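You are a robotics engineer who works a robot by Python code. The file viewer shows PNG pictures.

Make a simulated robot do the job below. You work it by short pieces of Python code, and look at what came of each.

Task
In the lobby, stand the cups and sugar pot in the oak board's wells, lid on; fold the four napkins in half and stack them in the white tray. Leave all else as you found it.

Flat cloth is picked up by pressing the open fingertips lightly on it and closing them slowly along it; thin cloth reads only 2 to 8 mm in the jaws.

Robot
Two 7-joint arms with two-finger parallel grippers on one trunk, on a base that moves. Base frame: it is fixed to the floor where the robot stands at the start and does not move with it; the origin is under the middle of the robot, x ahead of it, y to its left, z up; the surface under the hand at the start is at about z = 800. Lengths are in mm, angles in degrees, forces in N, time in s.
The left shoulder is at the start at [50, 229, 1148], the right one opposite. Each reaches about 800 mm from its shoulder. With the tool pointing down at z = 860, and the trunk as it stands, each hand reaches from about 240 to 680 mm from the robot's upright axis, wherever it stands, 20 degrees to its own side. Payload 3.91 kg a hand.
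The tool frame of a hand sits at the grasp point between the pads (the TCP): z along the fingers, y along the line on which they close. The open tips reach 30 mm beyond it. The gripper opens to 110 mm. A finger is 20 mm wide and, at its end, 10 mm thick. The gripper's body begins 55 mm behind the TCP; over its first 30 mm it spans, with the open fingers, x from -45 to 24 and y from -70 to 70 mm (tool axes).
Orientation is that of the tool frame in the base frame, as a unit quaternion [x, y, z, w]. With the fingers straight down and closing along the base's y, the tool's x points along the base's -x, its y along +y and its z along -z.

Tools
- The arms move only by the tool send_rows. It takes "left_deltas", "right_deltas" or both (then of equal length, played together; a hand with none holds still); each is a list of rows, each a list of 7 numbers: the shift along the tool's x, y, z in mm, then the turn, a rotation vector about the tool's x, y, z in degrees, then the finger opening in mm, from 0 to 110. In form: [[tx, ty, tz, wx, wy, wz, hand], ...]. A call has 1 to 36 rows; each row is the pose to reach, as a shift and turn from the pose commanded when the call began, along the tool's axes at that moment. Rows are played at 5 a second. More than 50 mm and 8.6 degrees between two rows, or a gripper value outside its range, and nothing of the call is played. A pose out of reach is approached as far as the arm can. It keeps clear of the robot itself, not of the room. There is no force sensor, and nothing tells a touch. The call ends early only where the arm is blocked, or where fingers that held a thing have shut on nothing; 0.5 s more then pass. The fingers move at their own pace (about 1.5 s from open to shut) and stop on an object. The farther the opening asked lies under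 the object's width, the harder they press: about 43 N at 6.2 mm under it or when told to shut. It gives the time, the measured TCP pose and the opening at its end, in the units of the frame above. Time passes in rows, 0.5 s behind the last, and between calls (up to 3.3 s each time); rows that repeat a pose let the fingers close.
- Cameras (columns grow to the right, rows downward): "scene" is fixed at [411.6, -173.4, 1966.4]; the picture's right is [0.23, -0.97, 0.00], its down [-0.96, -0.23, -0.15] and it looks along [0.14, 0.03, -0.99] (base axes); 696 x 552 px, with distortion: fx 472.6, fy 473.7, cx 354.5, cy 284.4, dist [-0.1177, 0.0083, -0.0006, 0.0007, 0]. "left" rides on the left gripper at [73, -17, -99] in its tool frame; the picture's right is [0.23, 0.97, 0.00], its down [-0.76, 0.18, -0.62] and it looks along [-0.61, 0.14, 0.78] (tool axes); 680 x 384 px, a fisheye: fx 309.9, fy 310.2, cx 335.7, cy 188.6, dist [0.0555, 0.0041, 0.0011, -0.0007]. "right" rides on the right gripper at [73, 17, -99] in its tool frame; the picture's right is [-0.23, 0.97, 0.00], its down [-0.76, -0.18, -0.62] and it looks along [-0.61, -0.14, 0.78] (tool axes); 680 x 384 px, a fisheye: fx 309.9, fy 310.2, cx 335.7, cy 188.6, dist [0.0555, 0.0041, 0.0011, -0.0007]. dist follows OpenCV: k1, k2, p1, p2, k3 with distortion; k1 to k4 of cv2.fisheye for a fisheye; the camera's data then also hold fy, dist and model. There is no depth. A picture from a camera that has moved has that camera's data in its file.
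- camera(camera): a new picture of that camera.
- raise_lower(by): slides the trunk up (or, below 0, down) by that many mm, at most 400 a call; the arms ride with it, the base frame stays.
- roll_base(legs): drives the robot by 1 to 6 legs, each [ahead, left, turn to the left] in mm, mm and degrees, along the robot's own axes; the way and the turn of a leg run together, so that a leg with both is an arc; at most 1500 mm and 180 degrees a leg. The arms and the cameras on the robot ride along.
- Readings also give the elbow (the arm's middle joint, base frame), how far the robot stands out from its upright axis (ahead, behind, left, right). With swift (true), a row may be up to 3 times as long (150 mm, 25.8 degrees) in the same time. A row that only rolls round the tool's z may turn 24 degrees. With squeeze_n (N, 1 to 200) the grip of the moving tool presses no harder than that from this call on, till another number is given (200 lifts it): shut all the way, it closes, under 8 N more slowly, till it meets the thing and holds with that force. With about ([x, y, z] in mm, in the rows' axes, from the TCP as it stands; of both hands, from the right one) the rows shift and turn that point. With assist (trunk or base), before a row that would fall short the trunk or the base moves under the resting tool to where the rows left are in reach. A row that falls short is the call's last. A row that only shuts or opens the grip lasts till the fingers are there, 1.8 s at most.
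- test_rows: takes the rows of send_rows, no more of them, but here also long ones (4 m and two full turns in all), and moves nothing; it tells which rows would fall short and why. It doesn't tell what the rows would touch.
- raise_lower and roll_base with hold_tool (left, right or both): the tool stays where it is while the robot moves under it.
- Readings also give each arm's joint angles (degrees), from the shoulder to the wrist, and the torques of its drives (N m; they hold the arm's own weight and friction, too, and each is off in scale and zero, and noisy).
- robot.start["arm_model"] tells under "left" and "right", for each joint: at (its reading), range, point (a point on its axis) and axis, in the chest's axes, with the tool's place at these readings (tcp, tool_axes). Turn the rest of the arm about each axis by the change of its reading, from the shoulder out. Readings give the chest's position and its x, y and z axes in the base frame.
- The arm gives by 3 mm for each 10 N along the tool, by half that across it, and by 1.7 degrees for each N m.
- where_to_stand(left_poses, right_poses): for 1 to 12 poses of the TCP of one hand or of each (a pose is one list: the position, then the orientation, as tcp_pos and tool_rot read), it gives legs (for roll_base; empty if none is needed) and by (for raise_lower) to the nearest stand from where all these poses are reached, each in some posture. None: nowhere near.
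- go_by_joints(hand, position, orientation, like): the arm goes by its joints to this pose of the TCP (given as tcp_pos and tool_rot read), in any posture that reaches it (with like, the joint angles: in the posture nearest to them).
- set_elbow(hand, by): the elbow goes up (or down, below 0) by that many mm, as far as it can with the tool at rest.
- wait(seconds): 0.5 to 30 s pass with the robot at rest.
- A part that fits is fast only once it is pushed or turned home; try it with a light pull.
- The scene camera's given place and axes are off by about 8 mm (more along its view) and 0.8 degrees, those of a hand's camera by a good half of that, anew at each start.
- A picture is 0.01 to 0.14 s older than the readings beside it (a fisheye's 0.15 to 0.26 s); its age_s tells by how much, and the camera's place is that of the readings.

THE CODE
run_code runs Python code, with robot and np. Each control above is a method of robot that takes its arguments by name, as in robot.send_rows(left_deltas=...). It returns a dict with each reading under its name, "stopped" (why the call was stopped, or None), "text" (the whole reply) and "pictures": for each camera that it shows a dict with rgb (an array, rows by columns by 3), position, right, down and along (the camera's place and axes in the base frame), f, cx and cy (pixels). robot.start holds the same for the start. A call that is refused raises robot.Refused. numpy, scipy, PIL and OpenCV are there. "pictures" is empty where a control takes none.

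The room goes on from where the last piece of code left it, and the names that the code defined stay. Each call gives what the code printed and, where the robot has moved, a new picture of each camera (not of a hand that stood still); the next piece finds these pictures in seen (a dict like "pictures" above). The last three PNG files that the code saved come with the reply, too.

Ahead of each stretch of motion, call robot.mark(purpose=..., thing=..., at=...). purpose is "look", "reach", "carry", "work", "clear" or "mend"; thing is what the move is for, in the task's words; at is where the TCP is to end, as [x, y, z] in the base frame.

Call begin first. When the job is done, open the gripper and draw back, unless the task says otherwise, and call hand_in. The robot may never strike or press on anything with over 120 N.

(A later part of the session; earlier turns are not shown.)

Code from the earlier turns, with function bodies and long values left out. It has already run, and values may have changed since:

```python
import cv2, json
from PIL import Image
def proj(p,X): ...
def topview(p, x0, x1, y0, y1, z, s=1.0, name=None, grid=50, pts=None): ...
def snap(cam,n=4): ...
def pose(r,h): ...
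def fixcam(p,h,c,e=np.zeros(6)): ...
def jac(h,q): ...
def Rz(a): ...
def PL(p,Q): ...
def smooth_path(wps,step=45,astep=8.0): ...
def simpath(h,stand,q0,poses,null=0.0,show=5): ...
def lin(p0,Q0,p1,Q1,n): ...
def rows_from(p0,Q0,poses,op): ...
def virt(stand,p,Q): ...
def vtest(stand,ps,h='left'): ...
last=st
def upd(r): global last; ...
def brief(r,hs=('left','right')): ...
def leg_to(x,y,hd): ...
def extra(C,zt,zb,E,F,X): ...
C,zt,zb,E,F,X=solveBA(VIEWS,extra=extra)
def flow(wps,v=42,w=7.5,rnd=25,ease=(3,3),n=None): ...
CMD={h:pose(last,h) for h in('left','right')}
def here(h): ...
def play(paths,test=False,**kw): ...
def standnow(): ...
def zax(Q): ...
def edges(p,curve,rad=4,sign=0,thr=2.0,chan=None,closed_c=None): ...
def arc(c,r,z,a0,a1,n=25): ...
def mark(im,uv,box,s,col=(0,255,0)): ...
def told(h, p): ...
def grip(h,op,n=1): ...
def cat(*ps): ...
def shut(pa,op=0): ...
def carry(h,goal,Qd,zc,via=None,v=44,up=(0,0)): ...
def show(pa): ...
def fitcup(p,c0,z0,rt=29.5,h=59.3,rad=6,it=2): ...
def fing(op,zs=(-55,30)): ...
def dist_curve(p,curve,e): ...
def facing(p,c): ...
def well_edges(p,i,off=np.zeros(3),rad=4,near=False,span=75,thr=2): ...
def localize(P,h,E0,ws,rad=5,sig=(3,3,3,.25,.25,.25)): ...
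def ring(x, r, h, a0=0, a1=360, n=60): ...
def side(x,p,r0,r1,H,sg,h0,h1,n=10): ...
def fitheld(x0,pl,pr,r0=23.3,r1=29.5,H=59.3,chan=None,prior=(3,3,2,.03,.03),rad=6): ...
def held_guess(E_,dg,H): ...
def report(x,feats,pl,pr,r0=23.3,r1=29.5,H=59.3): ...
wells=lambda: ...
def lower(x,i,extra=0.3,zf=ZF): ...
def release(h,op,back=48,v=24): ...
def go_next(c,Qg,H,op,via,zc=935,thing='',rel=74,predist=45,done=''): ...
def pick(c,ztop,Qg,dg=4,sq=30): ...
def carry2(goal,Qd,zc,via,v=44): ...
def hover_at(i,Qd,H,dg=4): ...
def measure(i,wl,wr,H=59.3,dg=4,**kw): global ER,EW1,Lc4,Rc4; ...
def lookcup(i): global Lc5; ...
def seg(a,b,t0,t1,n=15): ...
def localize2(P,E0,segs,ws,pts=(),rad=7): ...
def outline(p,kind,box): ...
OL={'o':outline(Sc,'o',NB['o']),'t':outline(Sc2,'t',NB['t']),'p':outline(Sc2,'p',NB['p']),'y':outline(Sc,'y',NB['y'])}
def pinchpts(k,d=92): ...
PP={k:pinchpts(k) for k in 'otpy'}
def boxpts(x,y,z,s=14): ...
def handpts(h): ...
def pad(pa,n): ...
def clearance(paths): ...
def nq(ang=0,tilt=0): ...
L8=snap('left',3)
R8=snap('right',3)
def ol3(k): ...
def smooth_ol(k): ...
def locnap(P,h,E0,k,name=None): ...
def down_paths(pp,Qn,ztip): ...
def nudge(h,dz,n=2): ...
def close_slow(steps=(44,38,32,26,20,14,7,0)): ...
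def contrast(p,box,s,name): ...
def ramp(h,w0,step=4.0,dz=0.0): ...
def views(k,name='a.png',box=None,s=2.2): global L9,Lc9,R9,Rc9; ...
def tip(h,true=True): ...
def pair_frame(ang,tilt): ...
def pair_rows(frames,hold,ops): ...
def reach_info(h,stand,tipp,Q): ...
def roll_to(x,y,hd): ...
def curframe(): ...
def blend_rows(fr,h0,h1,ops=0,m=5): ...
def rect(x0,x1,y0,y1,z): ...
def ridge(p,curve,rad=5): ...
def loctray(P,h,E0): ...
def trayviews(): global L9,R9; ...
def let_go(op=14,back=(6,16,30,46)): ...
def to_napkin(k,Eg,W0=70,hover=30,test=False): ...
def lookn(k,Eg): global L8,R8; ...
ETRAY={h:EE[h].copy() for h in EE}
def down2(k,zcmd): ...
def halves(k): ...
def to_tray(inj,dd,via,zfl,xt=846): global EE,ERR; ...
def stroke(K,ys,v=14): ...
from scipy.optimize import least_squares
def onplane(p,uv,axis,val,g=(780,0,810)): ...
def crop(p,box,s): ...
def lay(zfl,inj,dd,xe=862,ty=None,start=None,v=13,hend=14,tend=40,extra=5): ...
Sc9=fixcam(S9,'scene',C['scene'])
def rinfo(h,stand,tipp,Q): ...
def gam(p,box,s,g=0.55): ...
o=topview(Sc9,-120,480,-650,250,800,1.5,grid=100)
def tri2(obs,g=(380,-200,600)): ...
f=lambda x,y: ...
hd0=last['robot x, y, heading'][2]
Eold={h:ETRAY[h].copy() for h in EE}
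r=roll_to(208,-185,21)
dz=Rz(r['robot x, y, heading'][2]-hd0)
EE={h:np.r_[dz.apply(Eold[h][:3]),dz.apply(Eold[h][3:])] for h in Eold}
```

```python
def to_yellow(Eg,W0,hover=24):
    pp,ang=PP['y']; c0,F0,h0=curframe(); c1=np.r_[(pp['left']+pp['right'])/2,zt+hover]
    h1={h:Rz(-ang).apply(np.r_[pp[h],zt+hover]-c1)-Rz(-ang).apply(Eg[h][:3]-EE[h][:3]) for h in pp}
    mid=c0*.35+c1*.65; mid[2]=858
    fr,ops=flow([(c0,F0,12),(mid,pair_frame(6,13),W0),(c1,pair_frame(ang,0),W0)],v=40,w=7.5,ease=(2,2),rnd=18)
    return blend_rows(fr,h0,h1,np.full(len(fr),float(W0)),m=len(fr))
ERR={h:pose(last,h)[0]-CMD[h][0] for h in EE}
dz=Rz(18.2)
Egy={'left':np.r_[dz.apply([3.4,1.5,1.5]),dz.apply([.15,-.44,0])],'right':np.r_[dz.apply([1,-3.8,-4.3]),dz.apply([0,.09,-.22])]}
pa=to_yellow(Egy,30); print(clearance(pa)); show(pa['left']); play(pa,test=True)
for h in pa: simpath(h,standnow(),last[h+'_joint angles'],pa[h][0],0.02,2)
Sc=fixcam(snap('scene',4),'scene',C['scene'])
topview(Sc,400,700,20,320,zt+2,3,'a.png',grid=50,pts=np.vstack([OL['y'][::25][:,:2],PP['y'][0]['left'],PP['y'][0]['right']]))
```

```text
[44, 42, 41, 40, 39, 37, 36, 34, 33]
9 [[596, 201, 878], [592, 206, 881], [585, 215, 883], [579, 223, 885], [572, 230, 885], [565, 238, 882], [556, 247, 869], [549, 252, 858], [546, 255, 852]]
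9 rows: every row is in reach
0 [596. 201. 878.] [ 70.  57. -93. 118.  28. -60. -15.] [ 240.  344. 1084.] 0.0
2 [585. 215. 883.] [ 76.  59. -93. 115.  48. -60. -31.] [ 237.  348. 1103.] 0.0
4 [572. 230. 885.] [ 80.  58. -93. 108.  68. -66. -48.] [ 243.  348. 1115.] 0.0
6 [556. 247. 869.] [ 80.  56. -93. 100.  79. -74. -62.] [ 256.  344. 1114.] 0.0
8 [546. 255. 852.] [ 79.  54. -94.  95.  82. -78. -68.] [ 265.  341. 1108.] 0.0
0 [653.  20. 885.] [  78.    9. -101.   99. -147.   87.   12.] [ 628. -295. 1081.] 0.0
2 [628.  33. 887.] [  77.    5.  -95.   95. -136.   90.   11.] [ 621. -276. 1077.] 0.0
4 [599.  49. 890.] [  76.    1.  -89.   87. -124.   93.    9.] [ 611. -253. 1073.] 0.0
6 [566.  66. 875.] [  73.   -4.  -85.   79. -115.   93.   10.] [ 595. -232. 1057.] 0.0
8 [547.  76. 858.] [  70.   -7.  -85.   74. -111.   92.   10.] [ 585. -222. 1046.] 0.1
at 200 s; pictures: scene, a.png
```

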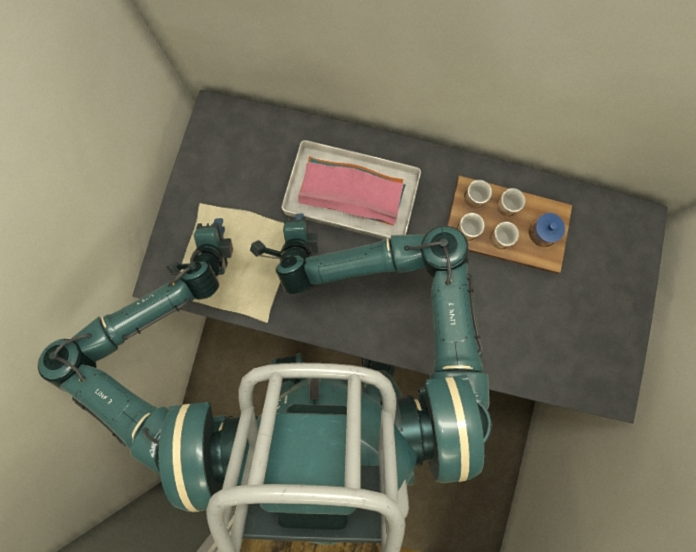

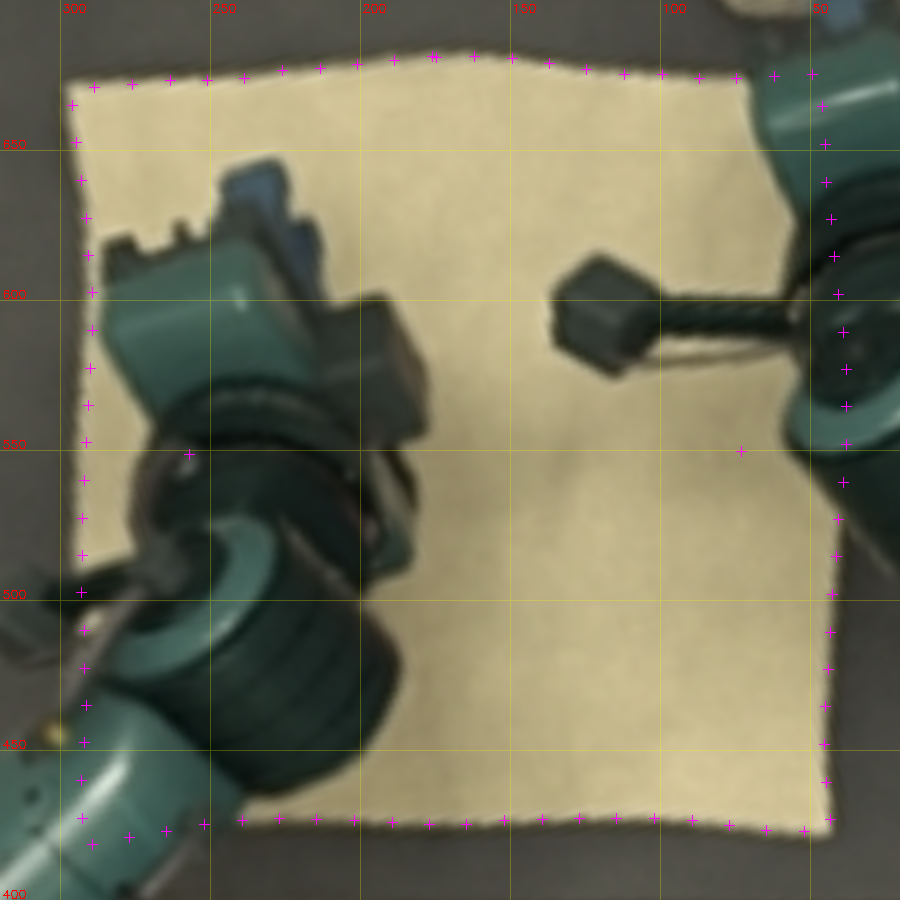

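```python
robot.mark(purpose='reach',thing='yellow napkin',at=[546.,255.,829.])
r=play(pa); EE=lookn('y',Egy); print(Egy,tip('left'),tip('right'))
```

```text
left err [-0.1  0.8 -0.4] [-0.24 -0.08  0.19]
right err [-0.2  0.5 -0.3] [0.16 0.   0.19]
t 202.6 stopped None base [210.9, -180.1, 21.4] chest [206.7, -183.1, 1147.4] out [540.0, 300.0, 530.0, 300.0]
left [545.9, 255.5, 851.9] [0.7, 0.714, -0.001, 0.002] open 29.7 
  q [81.3, 54.0, -97.1, 95.1, 83.7, -76.3, -67.9] elbow [267.1, 342.0, 1114.9] 
  tau [12.07, 0.93, 5.89, 1.02, 0.08, -0.06, 0.03]
right [547.3, 76.9, 857.8] [0.7, 0.714, 0.001, -0.001] open 30.3 
  q [69.2, -7.0, -83.3, 73.9, -112.5, 92.7, 9.1] elbow [582.0, -222.1, 1040.9] 
  tau [13.46, -1.98, 6.23, 2.76, 0.07, -0.02, 0.07]
left E [ 0.77  3.91  0.31 -0.58 -0.38  0.07] 117 0.5477700894377615
right E [ 2.91 -0.98 -5.07 -0.06  0.09 -0.11] 71 0.8154590903674888
{'left': array([ 2.76,  2.49,  1.5 ,  0.28, -0.37,  0.  ]), 'right': array([ 2.14, -3.3 , -4.3 , -0.03,  0.09, -0.22])} [546.71 259.29 822.21] [550.21  76.01 822.73]
at 203 s; pictures: scene, right, left, a.png, b.png
```

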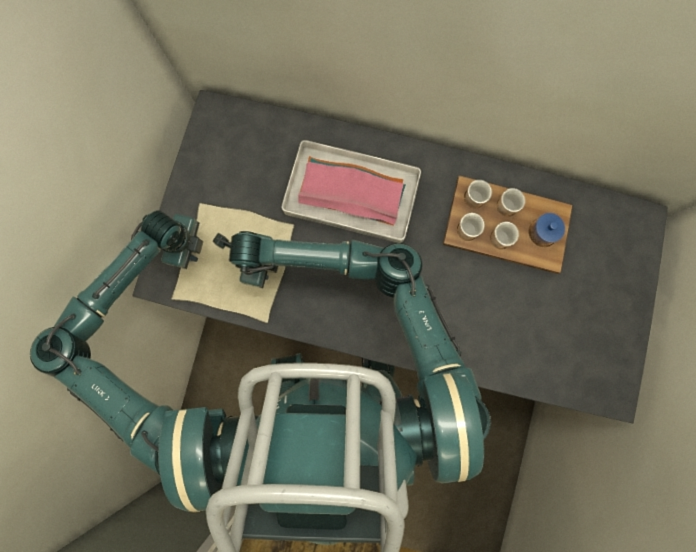

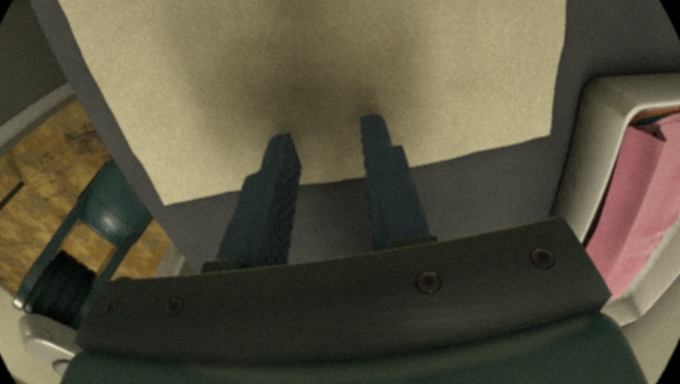

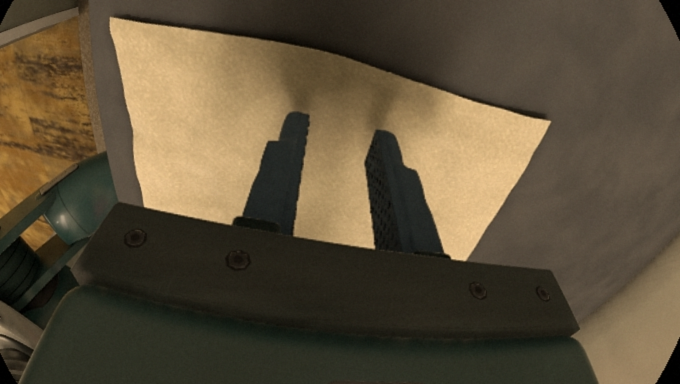

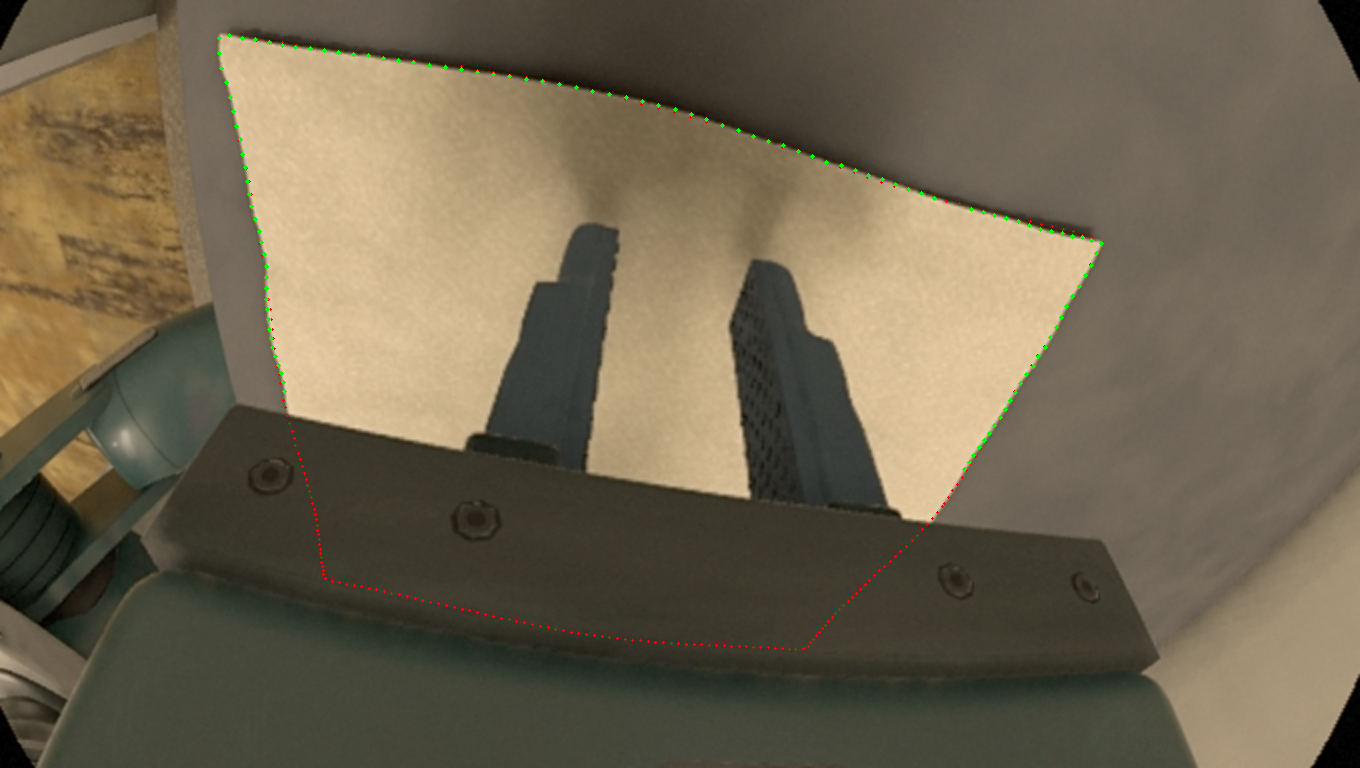

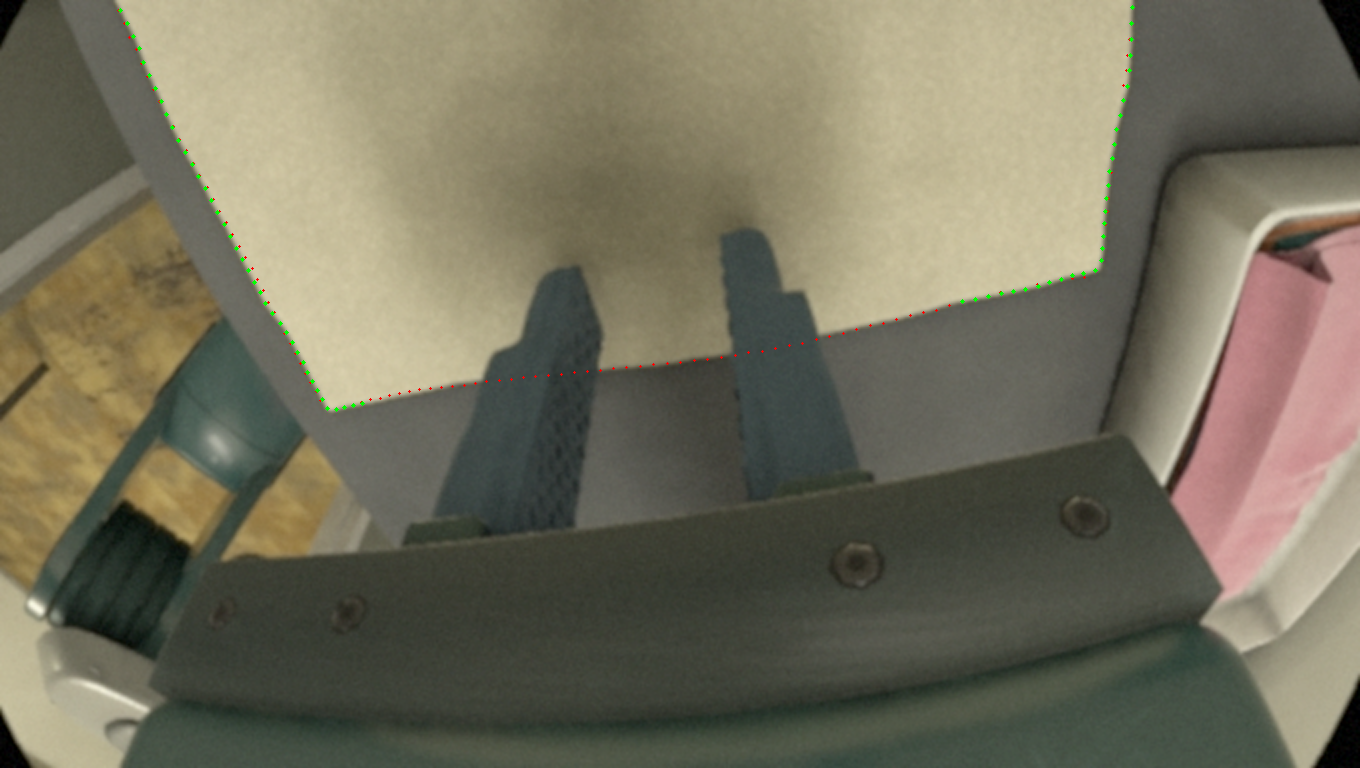

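```python
Esave={h:EE[h].copy() for h in EE}
EE['left'][3]=-0.1; EE['left'][4]-=0.15; EE['right'][4]-=0.15
pa=down2('y',{'left':825.7,'right':829.3}); EE=Esave
r=play(pa); views('y'); halves('y'); print(tip('left'),tip('right'))
Image.fromarray(np.vstack([np.hstack([crop(p,(260,95,420,175),4) for p in(L8,snap('left',4))]),np.hstack([crop(p,(250,100,410,180),4) for p in(R8,snap('right',4))])])).save('b.png')
```

```text
left err [-0.4 -0.4  2. ] [ 0.14 -0.13  0.19]
right err [-0.3  0.   4. ] [ 0.11 -0.06  0.19]
t 203.8 stopped None base [210.9, -180.2, 21.4] chest [206.2, -183.6, 1147.6] out [540.0, 300.0, 530.0, 300.0]
left [547.7, 252.0, 827.7] [0.7, 0.714, -0.001, -0.004] open 29.7 
  q [78.6, 52.1, -97.8, 92.9, 81.9, -74.2, -67.6] elbow [275.0, 337.9, 1104.0] 
  tau [10.4, 1.44, 4.86, 0.98, 0.0, 0.05, 0.03]
right [546.6, 73.7, 833.3] [0.7, 0.714, 0.001, -0.001] open 30.3 
  q [67.1, -6.6, -85.2, 72.8, -113.9, 90.0, 8.4] elbow [578.9, -224.9, 1030.1] 
  tau [9.47, -3.37, 3.69, 0.44, -0.1, -0.49, 0.09]
left far, near [np.float64(126.0), np.float64(123.75)]
right far, near [np.float64(124.25), np.float64(124.25)]
[548.25 256.04 798.01] [549.51  72.81 798.23]
at 204 s; pictures: scene, right, left, a.png, b.png
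```

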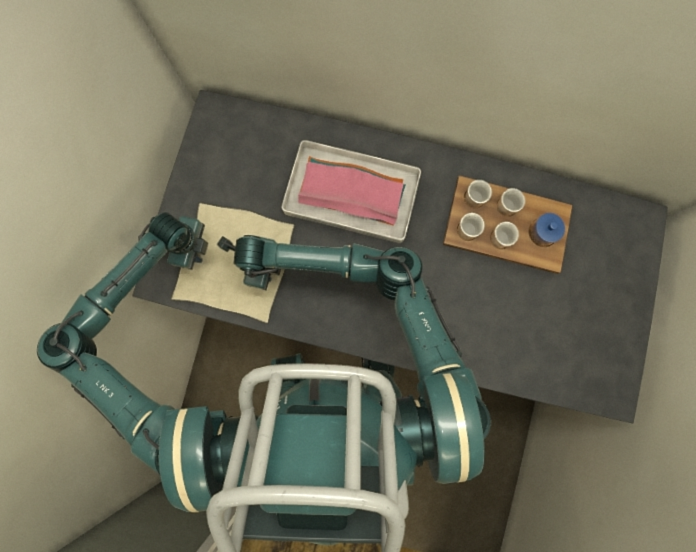

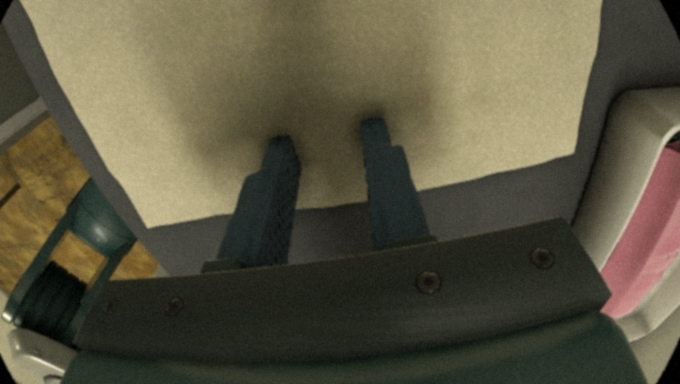

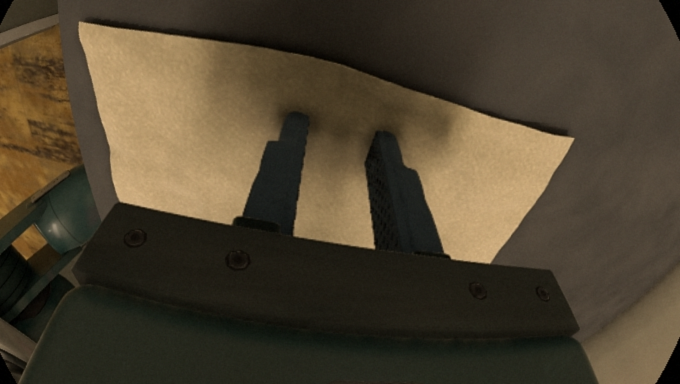

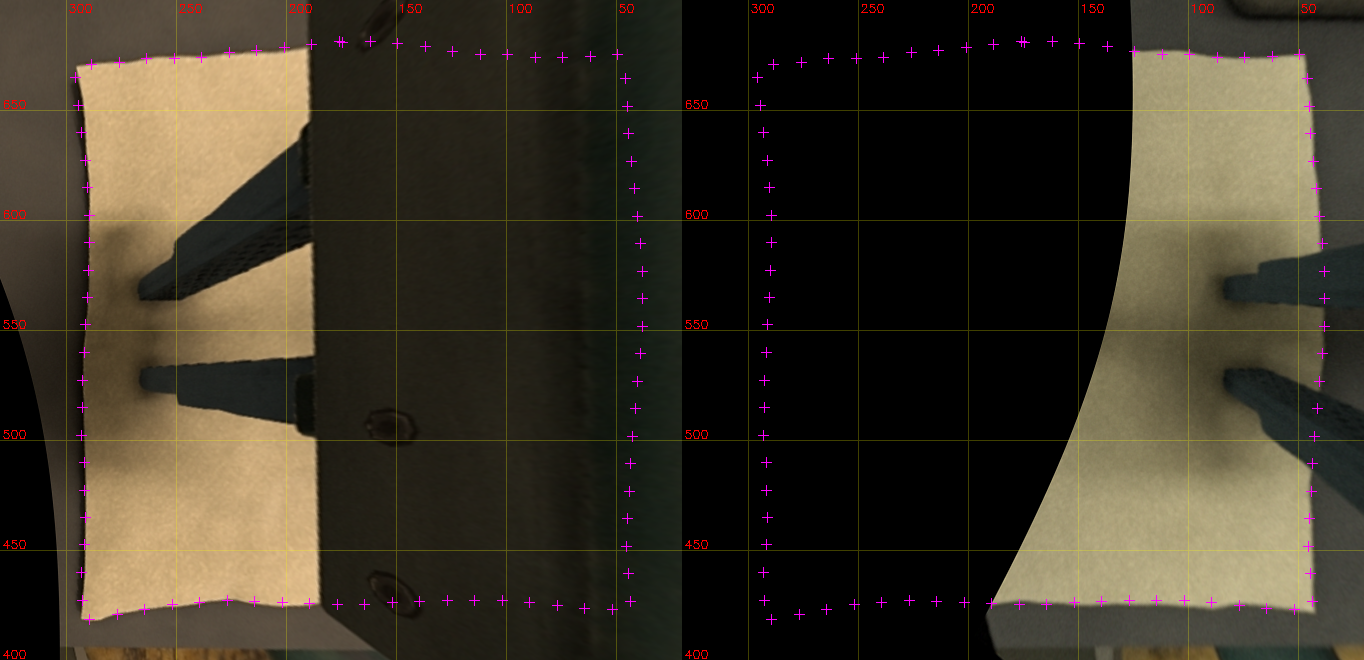

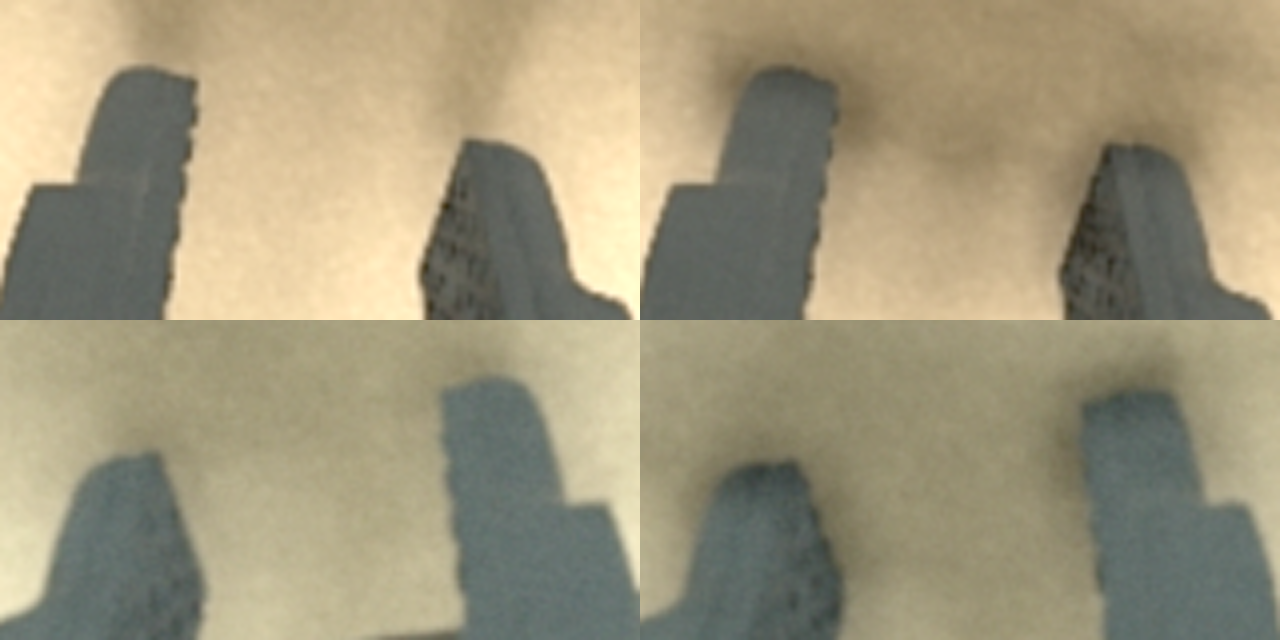

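```python
robot.mark(purpose='work',thing='yellow napkin (pinch its midline to fold it)',at=[547.7,252.,828.])
ops=[30,26,22,18,14,10,6,0]; pa={}
for h,d in(('left',1.5),('right',0)):
    p0,Q0,g=here(h); pa[h]=([(p0-[0,0,d],Q0)]*len(ops),ops)
r=play(pa); views('y'); halves('y'); print(tip('left'),tip('right'))
Image.fromarray(np.hstack([crop(snap('left',4),(260,40,420,200),4),crop(snap('right',4),(250,20,410,180),4)])).save('b.png')
o=topview(fixcam(snap('scene',8),'scene',C['scene']),410,690,20,320,zt+4,3.2,grid=0).astype(float)
g=o[...,0]; g=np.clip((g-70)/(235-70),0,1)*255; Image.fromarray(g.astype(np.uint8)).save('c.png')
```

```text
left err [0.4 0.1 3.5] [-0.18 -0.29 -0.05]
right err [-1.5  0.9  4. ] [0.02 0.19 0.03]
t 207.1 stopped None base [210.9, -180.1, 21.4] chest [205.9, -183.8, 1147.3] out [540.0, 300.0, 530.0, 300.0]
left [548.5, 252.5, 827.7] [0.702, 0.713, -0.002, -0.001] open 0.0 
  q [78.5, 52.0, -97.6, 92.5, 82.2, -74.1, -68.2] elbow [275.0, 337.9, 1104.0] 
  tau [9.77, 1.57, 4.1, 0.16, -0.05, -0.2, -0.05]
right [545.4, 74.6, 833.3] [0.701, 0.713, -0.001, -0.002] open 0.0 
  q [67.1, -6.9, -85.2, 72.6, -113.7, 90.0, 8.6] elbow [578.0, -224.0, 1030.0] 
  tau [10.94, -0.48, 4.02, 0.66, -0.77, -0.15, 0.08]
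left far, near [np.float64(122.75), np.float64(121.5)]
right far, near [np.float64(123.25), np.float64(117.0)]
[549.14 256.37 798.01] [548.18  73.66 798.23]
at 207 s; pictures: scene, right, left, a.png, b.png, c.png
```

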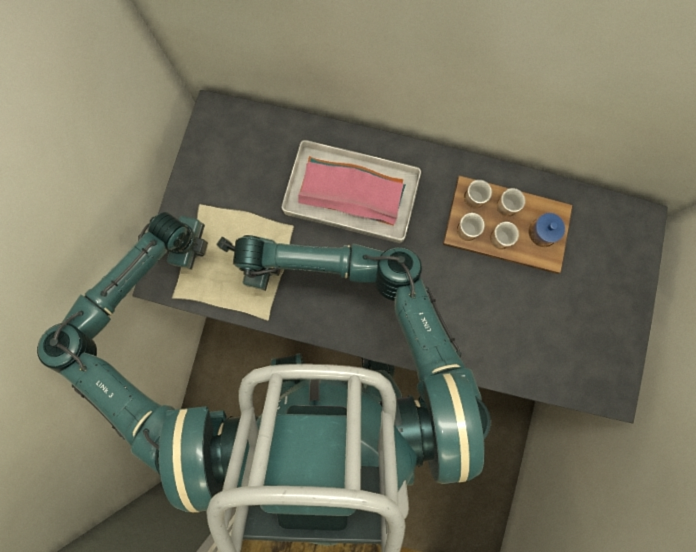

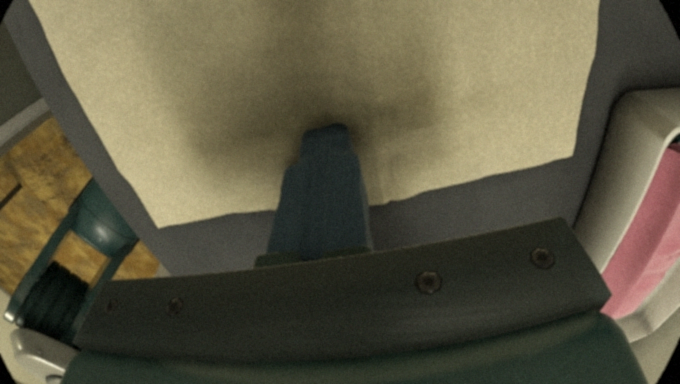

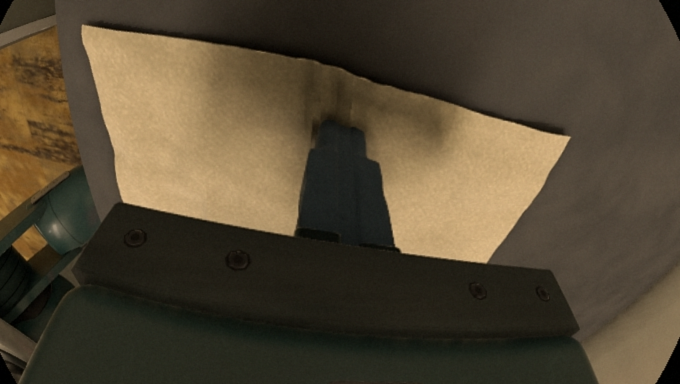

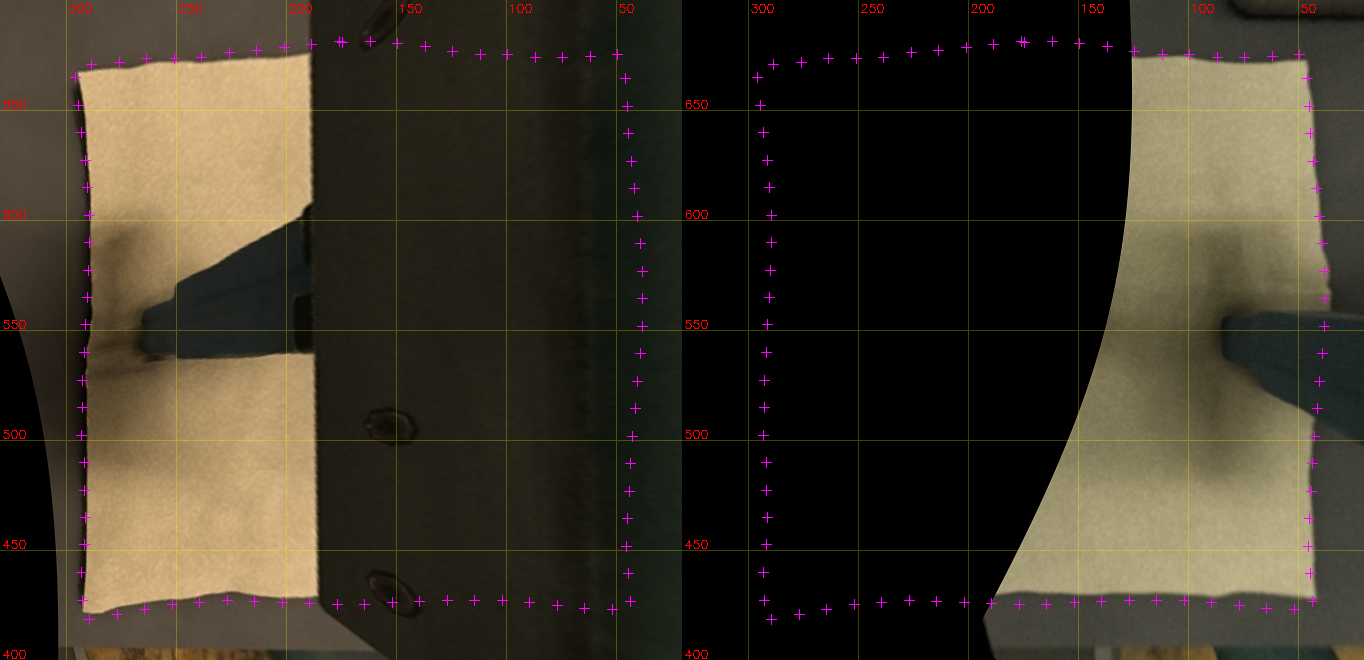

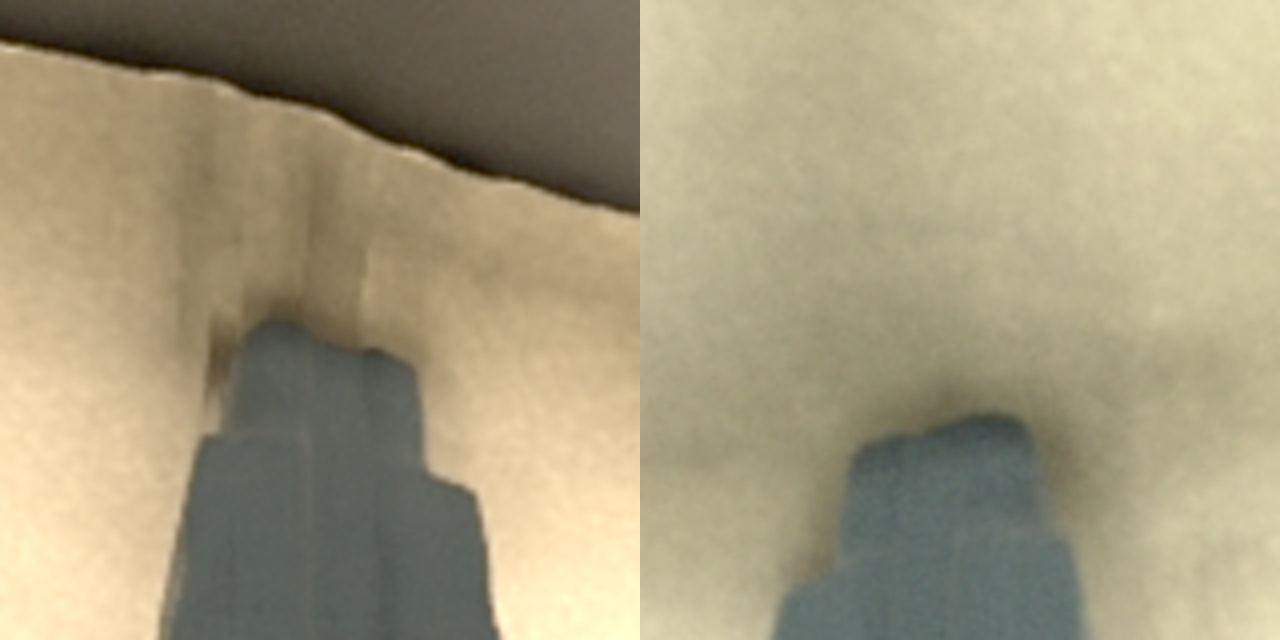

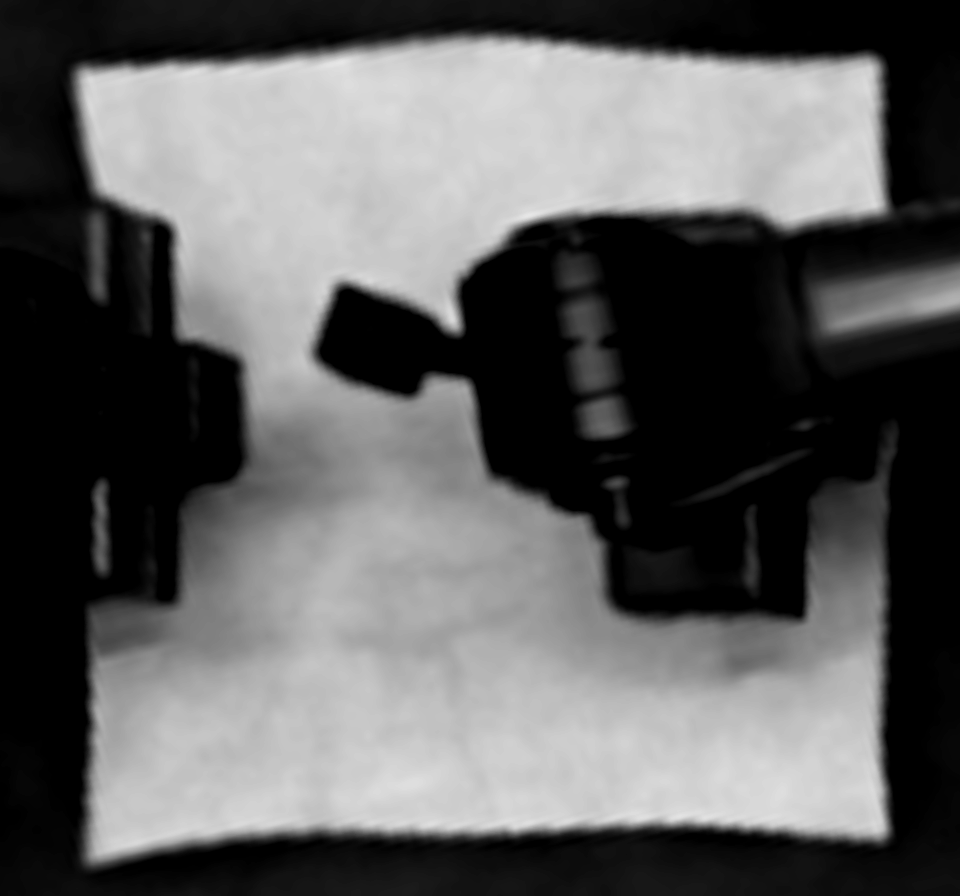

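```python
robot.mark(purpose='mend',thing='yellow napkin (pinch again, wider)',at=[548.,252.,828.])
pa={}
for h in('left','right'):
    p0,Q0,g=here(h); m=pose(last,h)[0]; b=np.r_[p0[:2],m[2]]
    pa[h]=([(b+[0,0,4],Q0),(b+[0,0,9],Q0),(b+[0,0,10],Q0),(b+[0,0,10],Q0)],[0,0,70,70])
r=play(pa); views('y'); HV=halves('y'); print(tip('left'),tip('right'))
```

```text
left err [-0.4  0.4  0.4] [-0.1  -0.05  0.03]
right err [-0.3  0.6  0. ] [ 0.02  0.02 -0.13]
t 208.8 stopped None base [210.9, -180.1, 21.4] chest [206.6, -183.3, 1147.3] out [540.0, 300.0, 530.0, 300.0]
left [547.7, 252.8, 838.1] [0.701, 0.713, -0.003, -0.003] open 69.6 
  q [79.5, 52.7, -97.0, 93.7, 82.6, -75.6, -67.9] elbow [272.8, 338.9, 1108.1] 
  tau [12.06, 1.25, 5.58, 0.77, -0.03, -0.12, 0.02]
right [546.6, 74.3, 843.3] [0.702, 0.712, 0.0, -0.001] open 70.2 
  q [68.1, -6.6, -84.5, 73.6, -113.1, 91.2, 9.2] elbow [581.1, -225.0, 1035.1] 
  tau [13.36, -2.99, 5.96, 2.11, 0.05, -0.08, 0.11]
left far, near [np.float64(123.5), np.float64(120.5)]
right far, near [np.float64(122.0), np.float64(118.5)]
[548.21 256.71 808.41] [549.47  73.36 808.23]
at 209 s; pictures: scene, right, left, a.png
```

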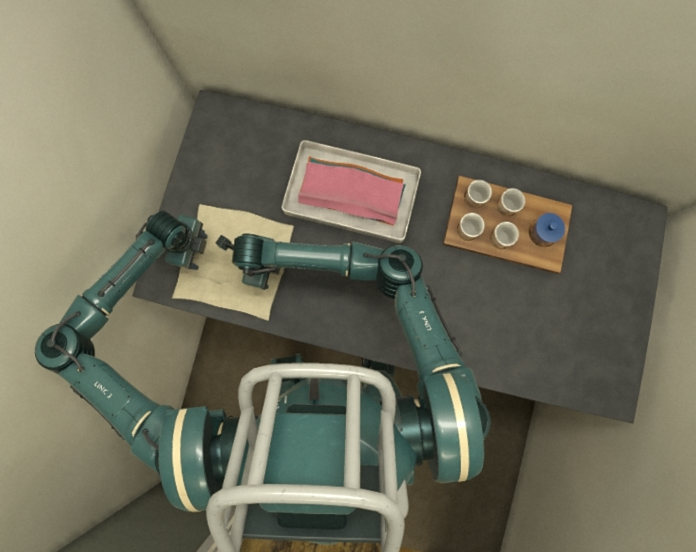

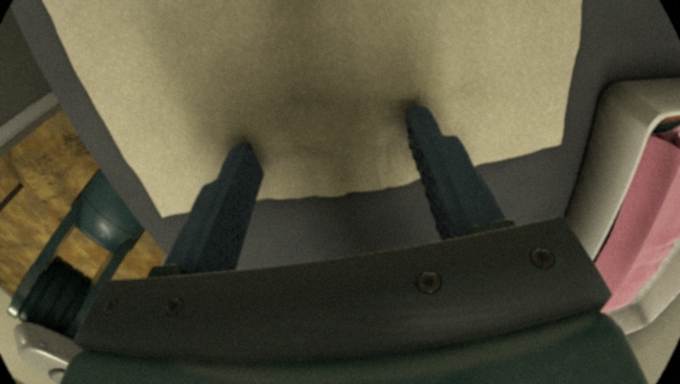

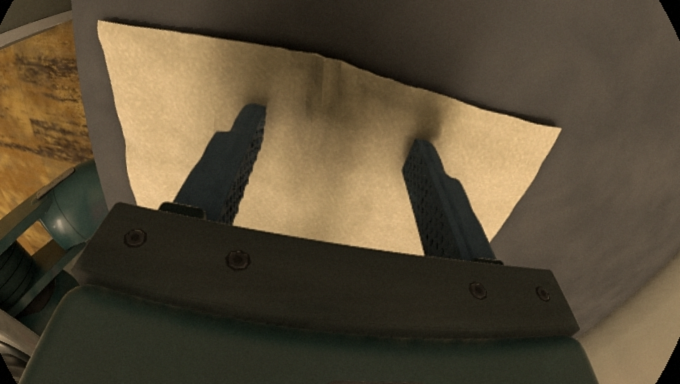

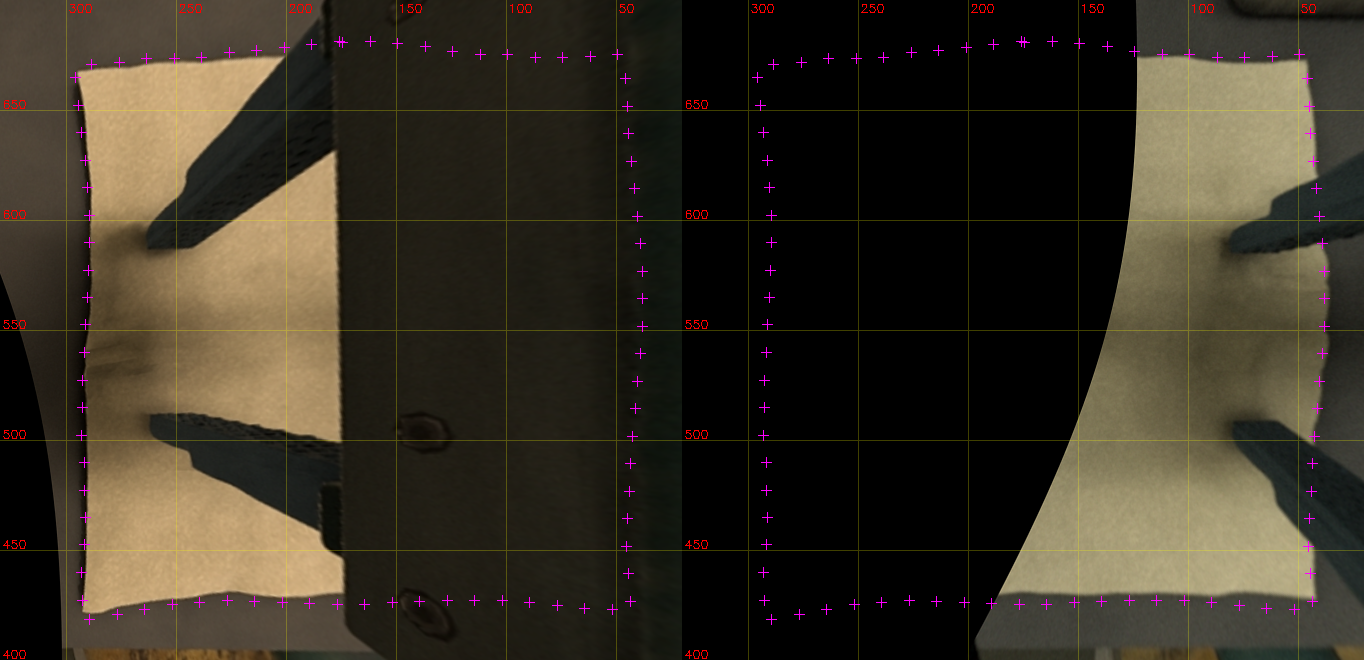

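```python
PP['y'][0]['left']=np.array([549.9,257.]); PP['y'][0]['right']=np.array([551.2,73.2])
Esave={h:EE[h].copy() for h in EE}
EE['left'][3]=-0.1; EE['left'][4]-=0.2; EE['right'][4]-=0.05
pa=down2('y',{'left':824.6,'right':829.8}); EE=Esave
pa={h:(pa[h][0][1:],pa[h][1][1:]) for h in pa}
r=play(pa); views('y'); halves('y'); print(tip('left'),tip('right'))
```

```text
left err [-0.   0.2  3.1] [-0.02 -0.18  0.03]
right err [0.2 0.1 3.6] [ 0.02  0.12 -0.05]
t 209.7 stopped None base [210.9, -180.1, 21.4] chest [206.1, -183.6, 1147.6] out [540.0, 300.0, 530.0, 300.0]
left [549.5, 252.9, 827.7] [0.701, 0.713, -0.002, -0.003] open 69.6 
  q [78.2, 51.9, -97.2, 92.3, 81.9, -74.3, -68.2] elbow [276.1, 336.9, 1103.1] 
  tau [9.42, 0.29, 4.4, 0.06, -0.09, 0.25, -0.07]
right [548.8, 73.6, 833.4] [0.702, 0.713, 0.0, -0.001] open 69.9 
  q [67.3, -6.6, -85.2, 72.4, -113.6, 89.9, 8.3] elbow [579.1, -225.1, 1031.0] 
  tau [10.36, -2.64, 4.02, 1.11, -0.03, -0.35, 0.0]
left far, near [np.float64(121.5), np.float64(122.25)]
right far, near [np.float64(119.5), np.float64(120.75)]
[550.05 256.86 798.01] [551.67  72.66 798.33]
at 210 s; pictures: scene, right, left, a.png
```

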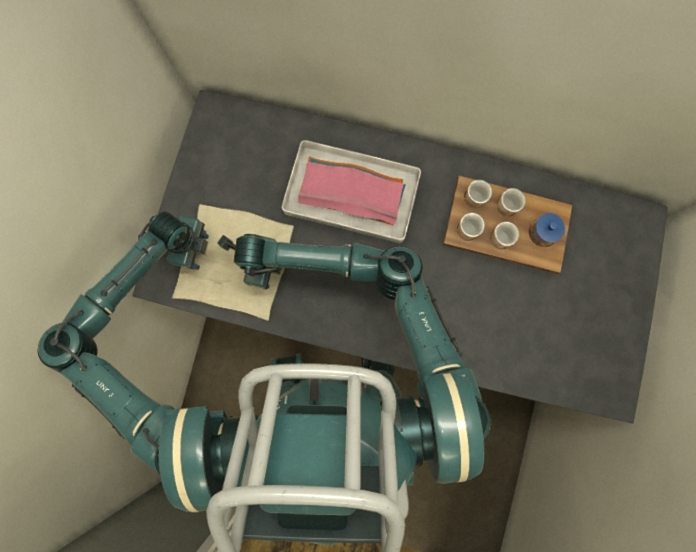

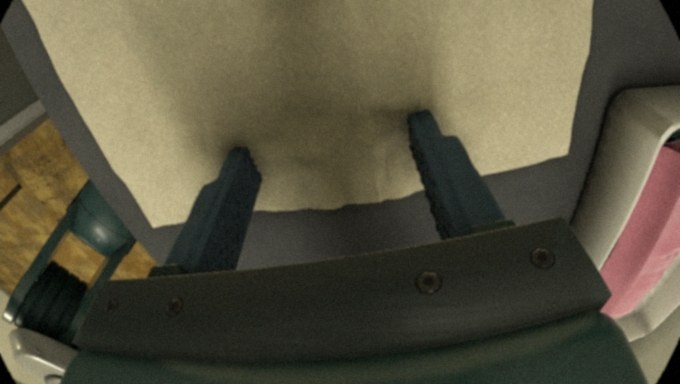

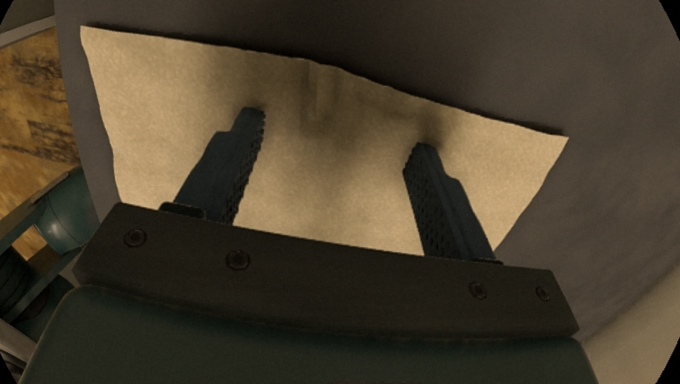

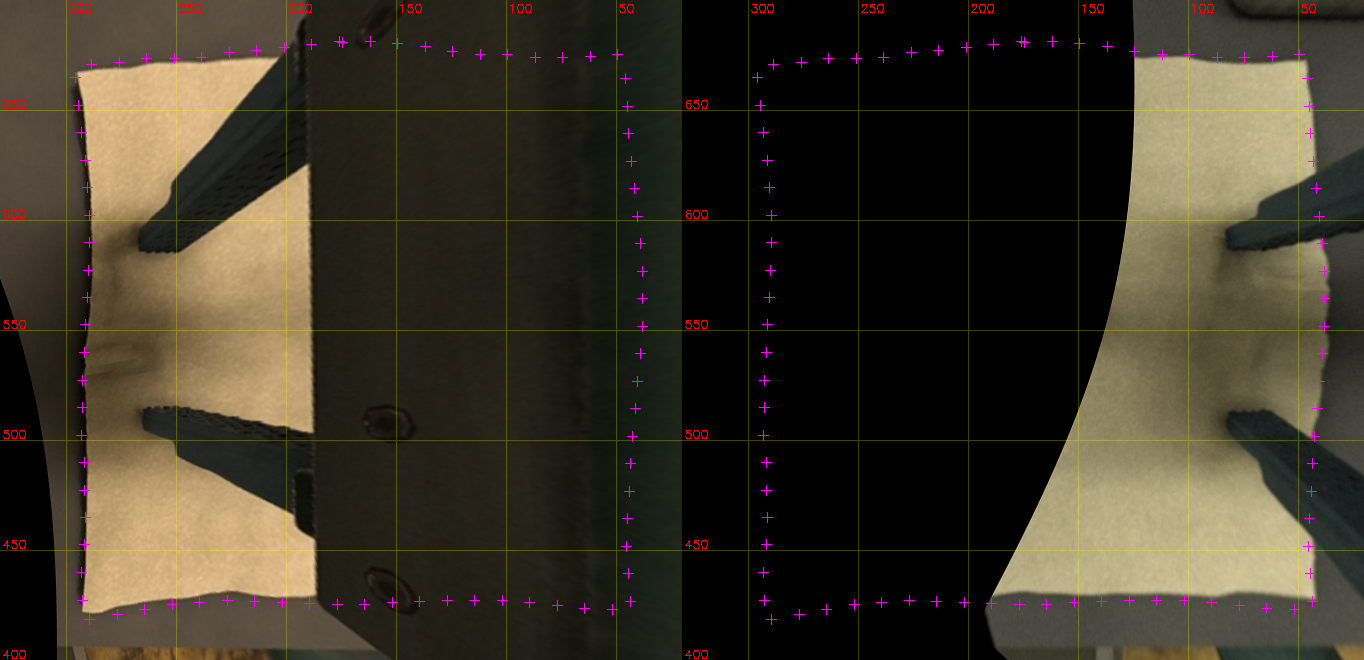

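```python
robot.mark(purpose='work',thing='yellow napkin (pinch its midline to fold it)',at=[549.5,252.9,828.])
r=play({'left':ramp('left',70,4,0.3),'right':ramp('right',70,4,0.05)}); views('y'); halves('y'); print(tip('left'),tip('right'))
Image.fromarray(np.hstack([crop(snap('left',4),(260,40,420,200),4),crop(snap('right',4),(250,20,410,180),4)])).save('b.png')
o=topview(fixcam(snap('scene',8),'scene',C['scene']),410,690,20,320,zt+4,3.2,grid=0).astype(float)
g=o[...,0]; g=np.clip((g-70)/(235-70),0,1)*255; Image.fromarray(g.astype(np.uint8)).save('c.png')
```

```text
left err [ 0.3 -0.2  3.4] [-0.02 -0.18  0.03]
right err [-0.4  0.8  3.5] [ 0.27 -0.12  0.27]
t 215.9 stopped None base [210.9, -180.2, 21.4] chest [206.1, -183.6, 1147.4] out [540.0, 300.0, 520.0, 300.0]
left [549.8, 252.5, 827.7] [0.701, 0.713, -0.002, -0.003] open 2.1 
  q [78.1, 51.8, -96.9, 92.3, 81.8, -74.5, -68.1] elbow [275.8, 337.0, 1102.1] 
  tau [9.66, 1.4, 4.26, 0.78, 0.14, 0.0, 0.02]
right [548.2, 74.3, 833.3] [0.7, 0.715, 0.003, -0.001] open 2.1 
  q [67.4, -6.6, -85.4, 72.7, -113.7, 89.6, 8.2] elbow [580.0, -224.9, 1031.0] 
  tau [10.62, -1.71, 4.33, 0.93, -0.07, -0.2, 0.04]
left far, near [np.float64(94.75), np.float64(92.25)]
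right far, near [np.float64(91.0), np.float64(91.0)]
[550.35 256.46 798.01] [551.19  73.49 798.23]
at 216 s; pictures: scene, right, left, a.png, b.png, c.png
```

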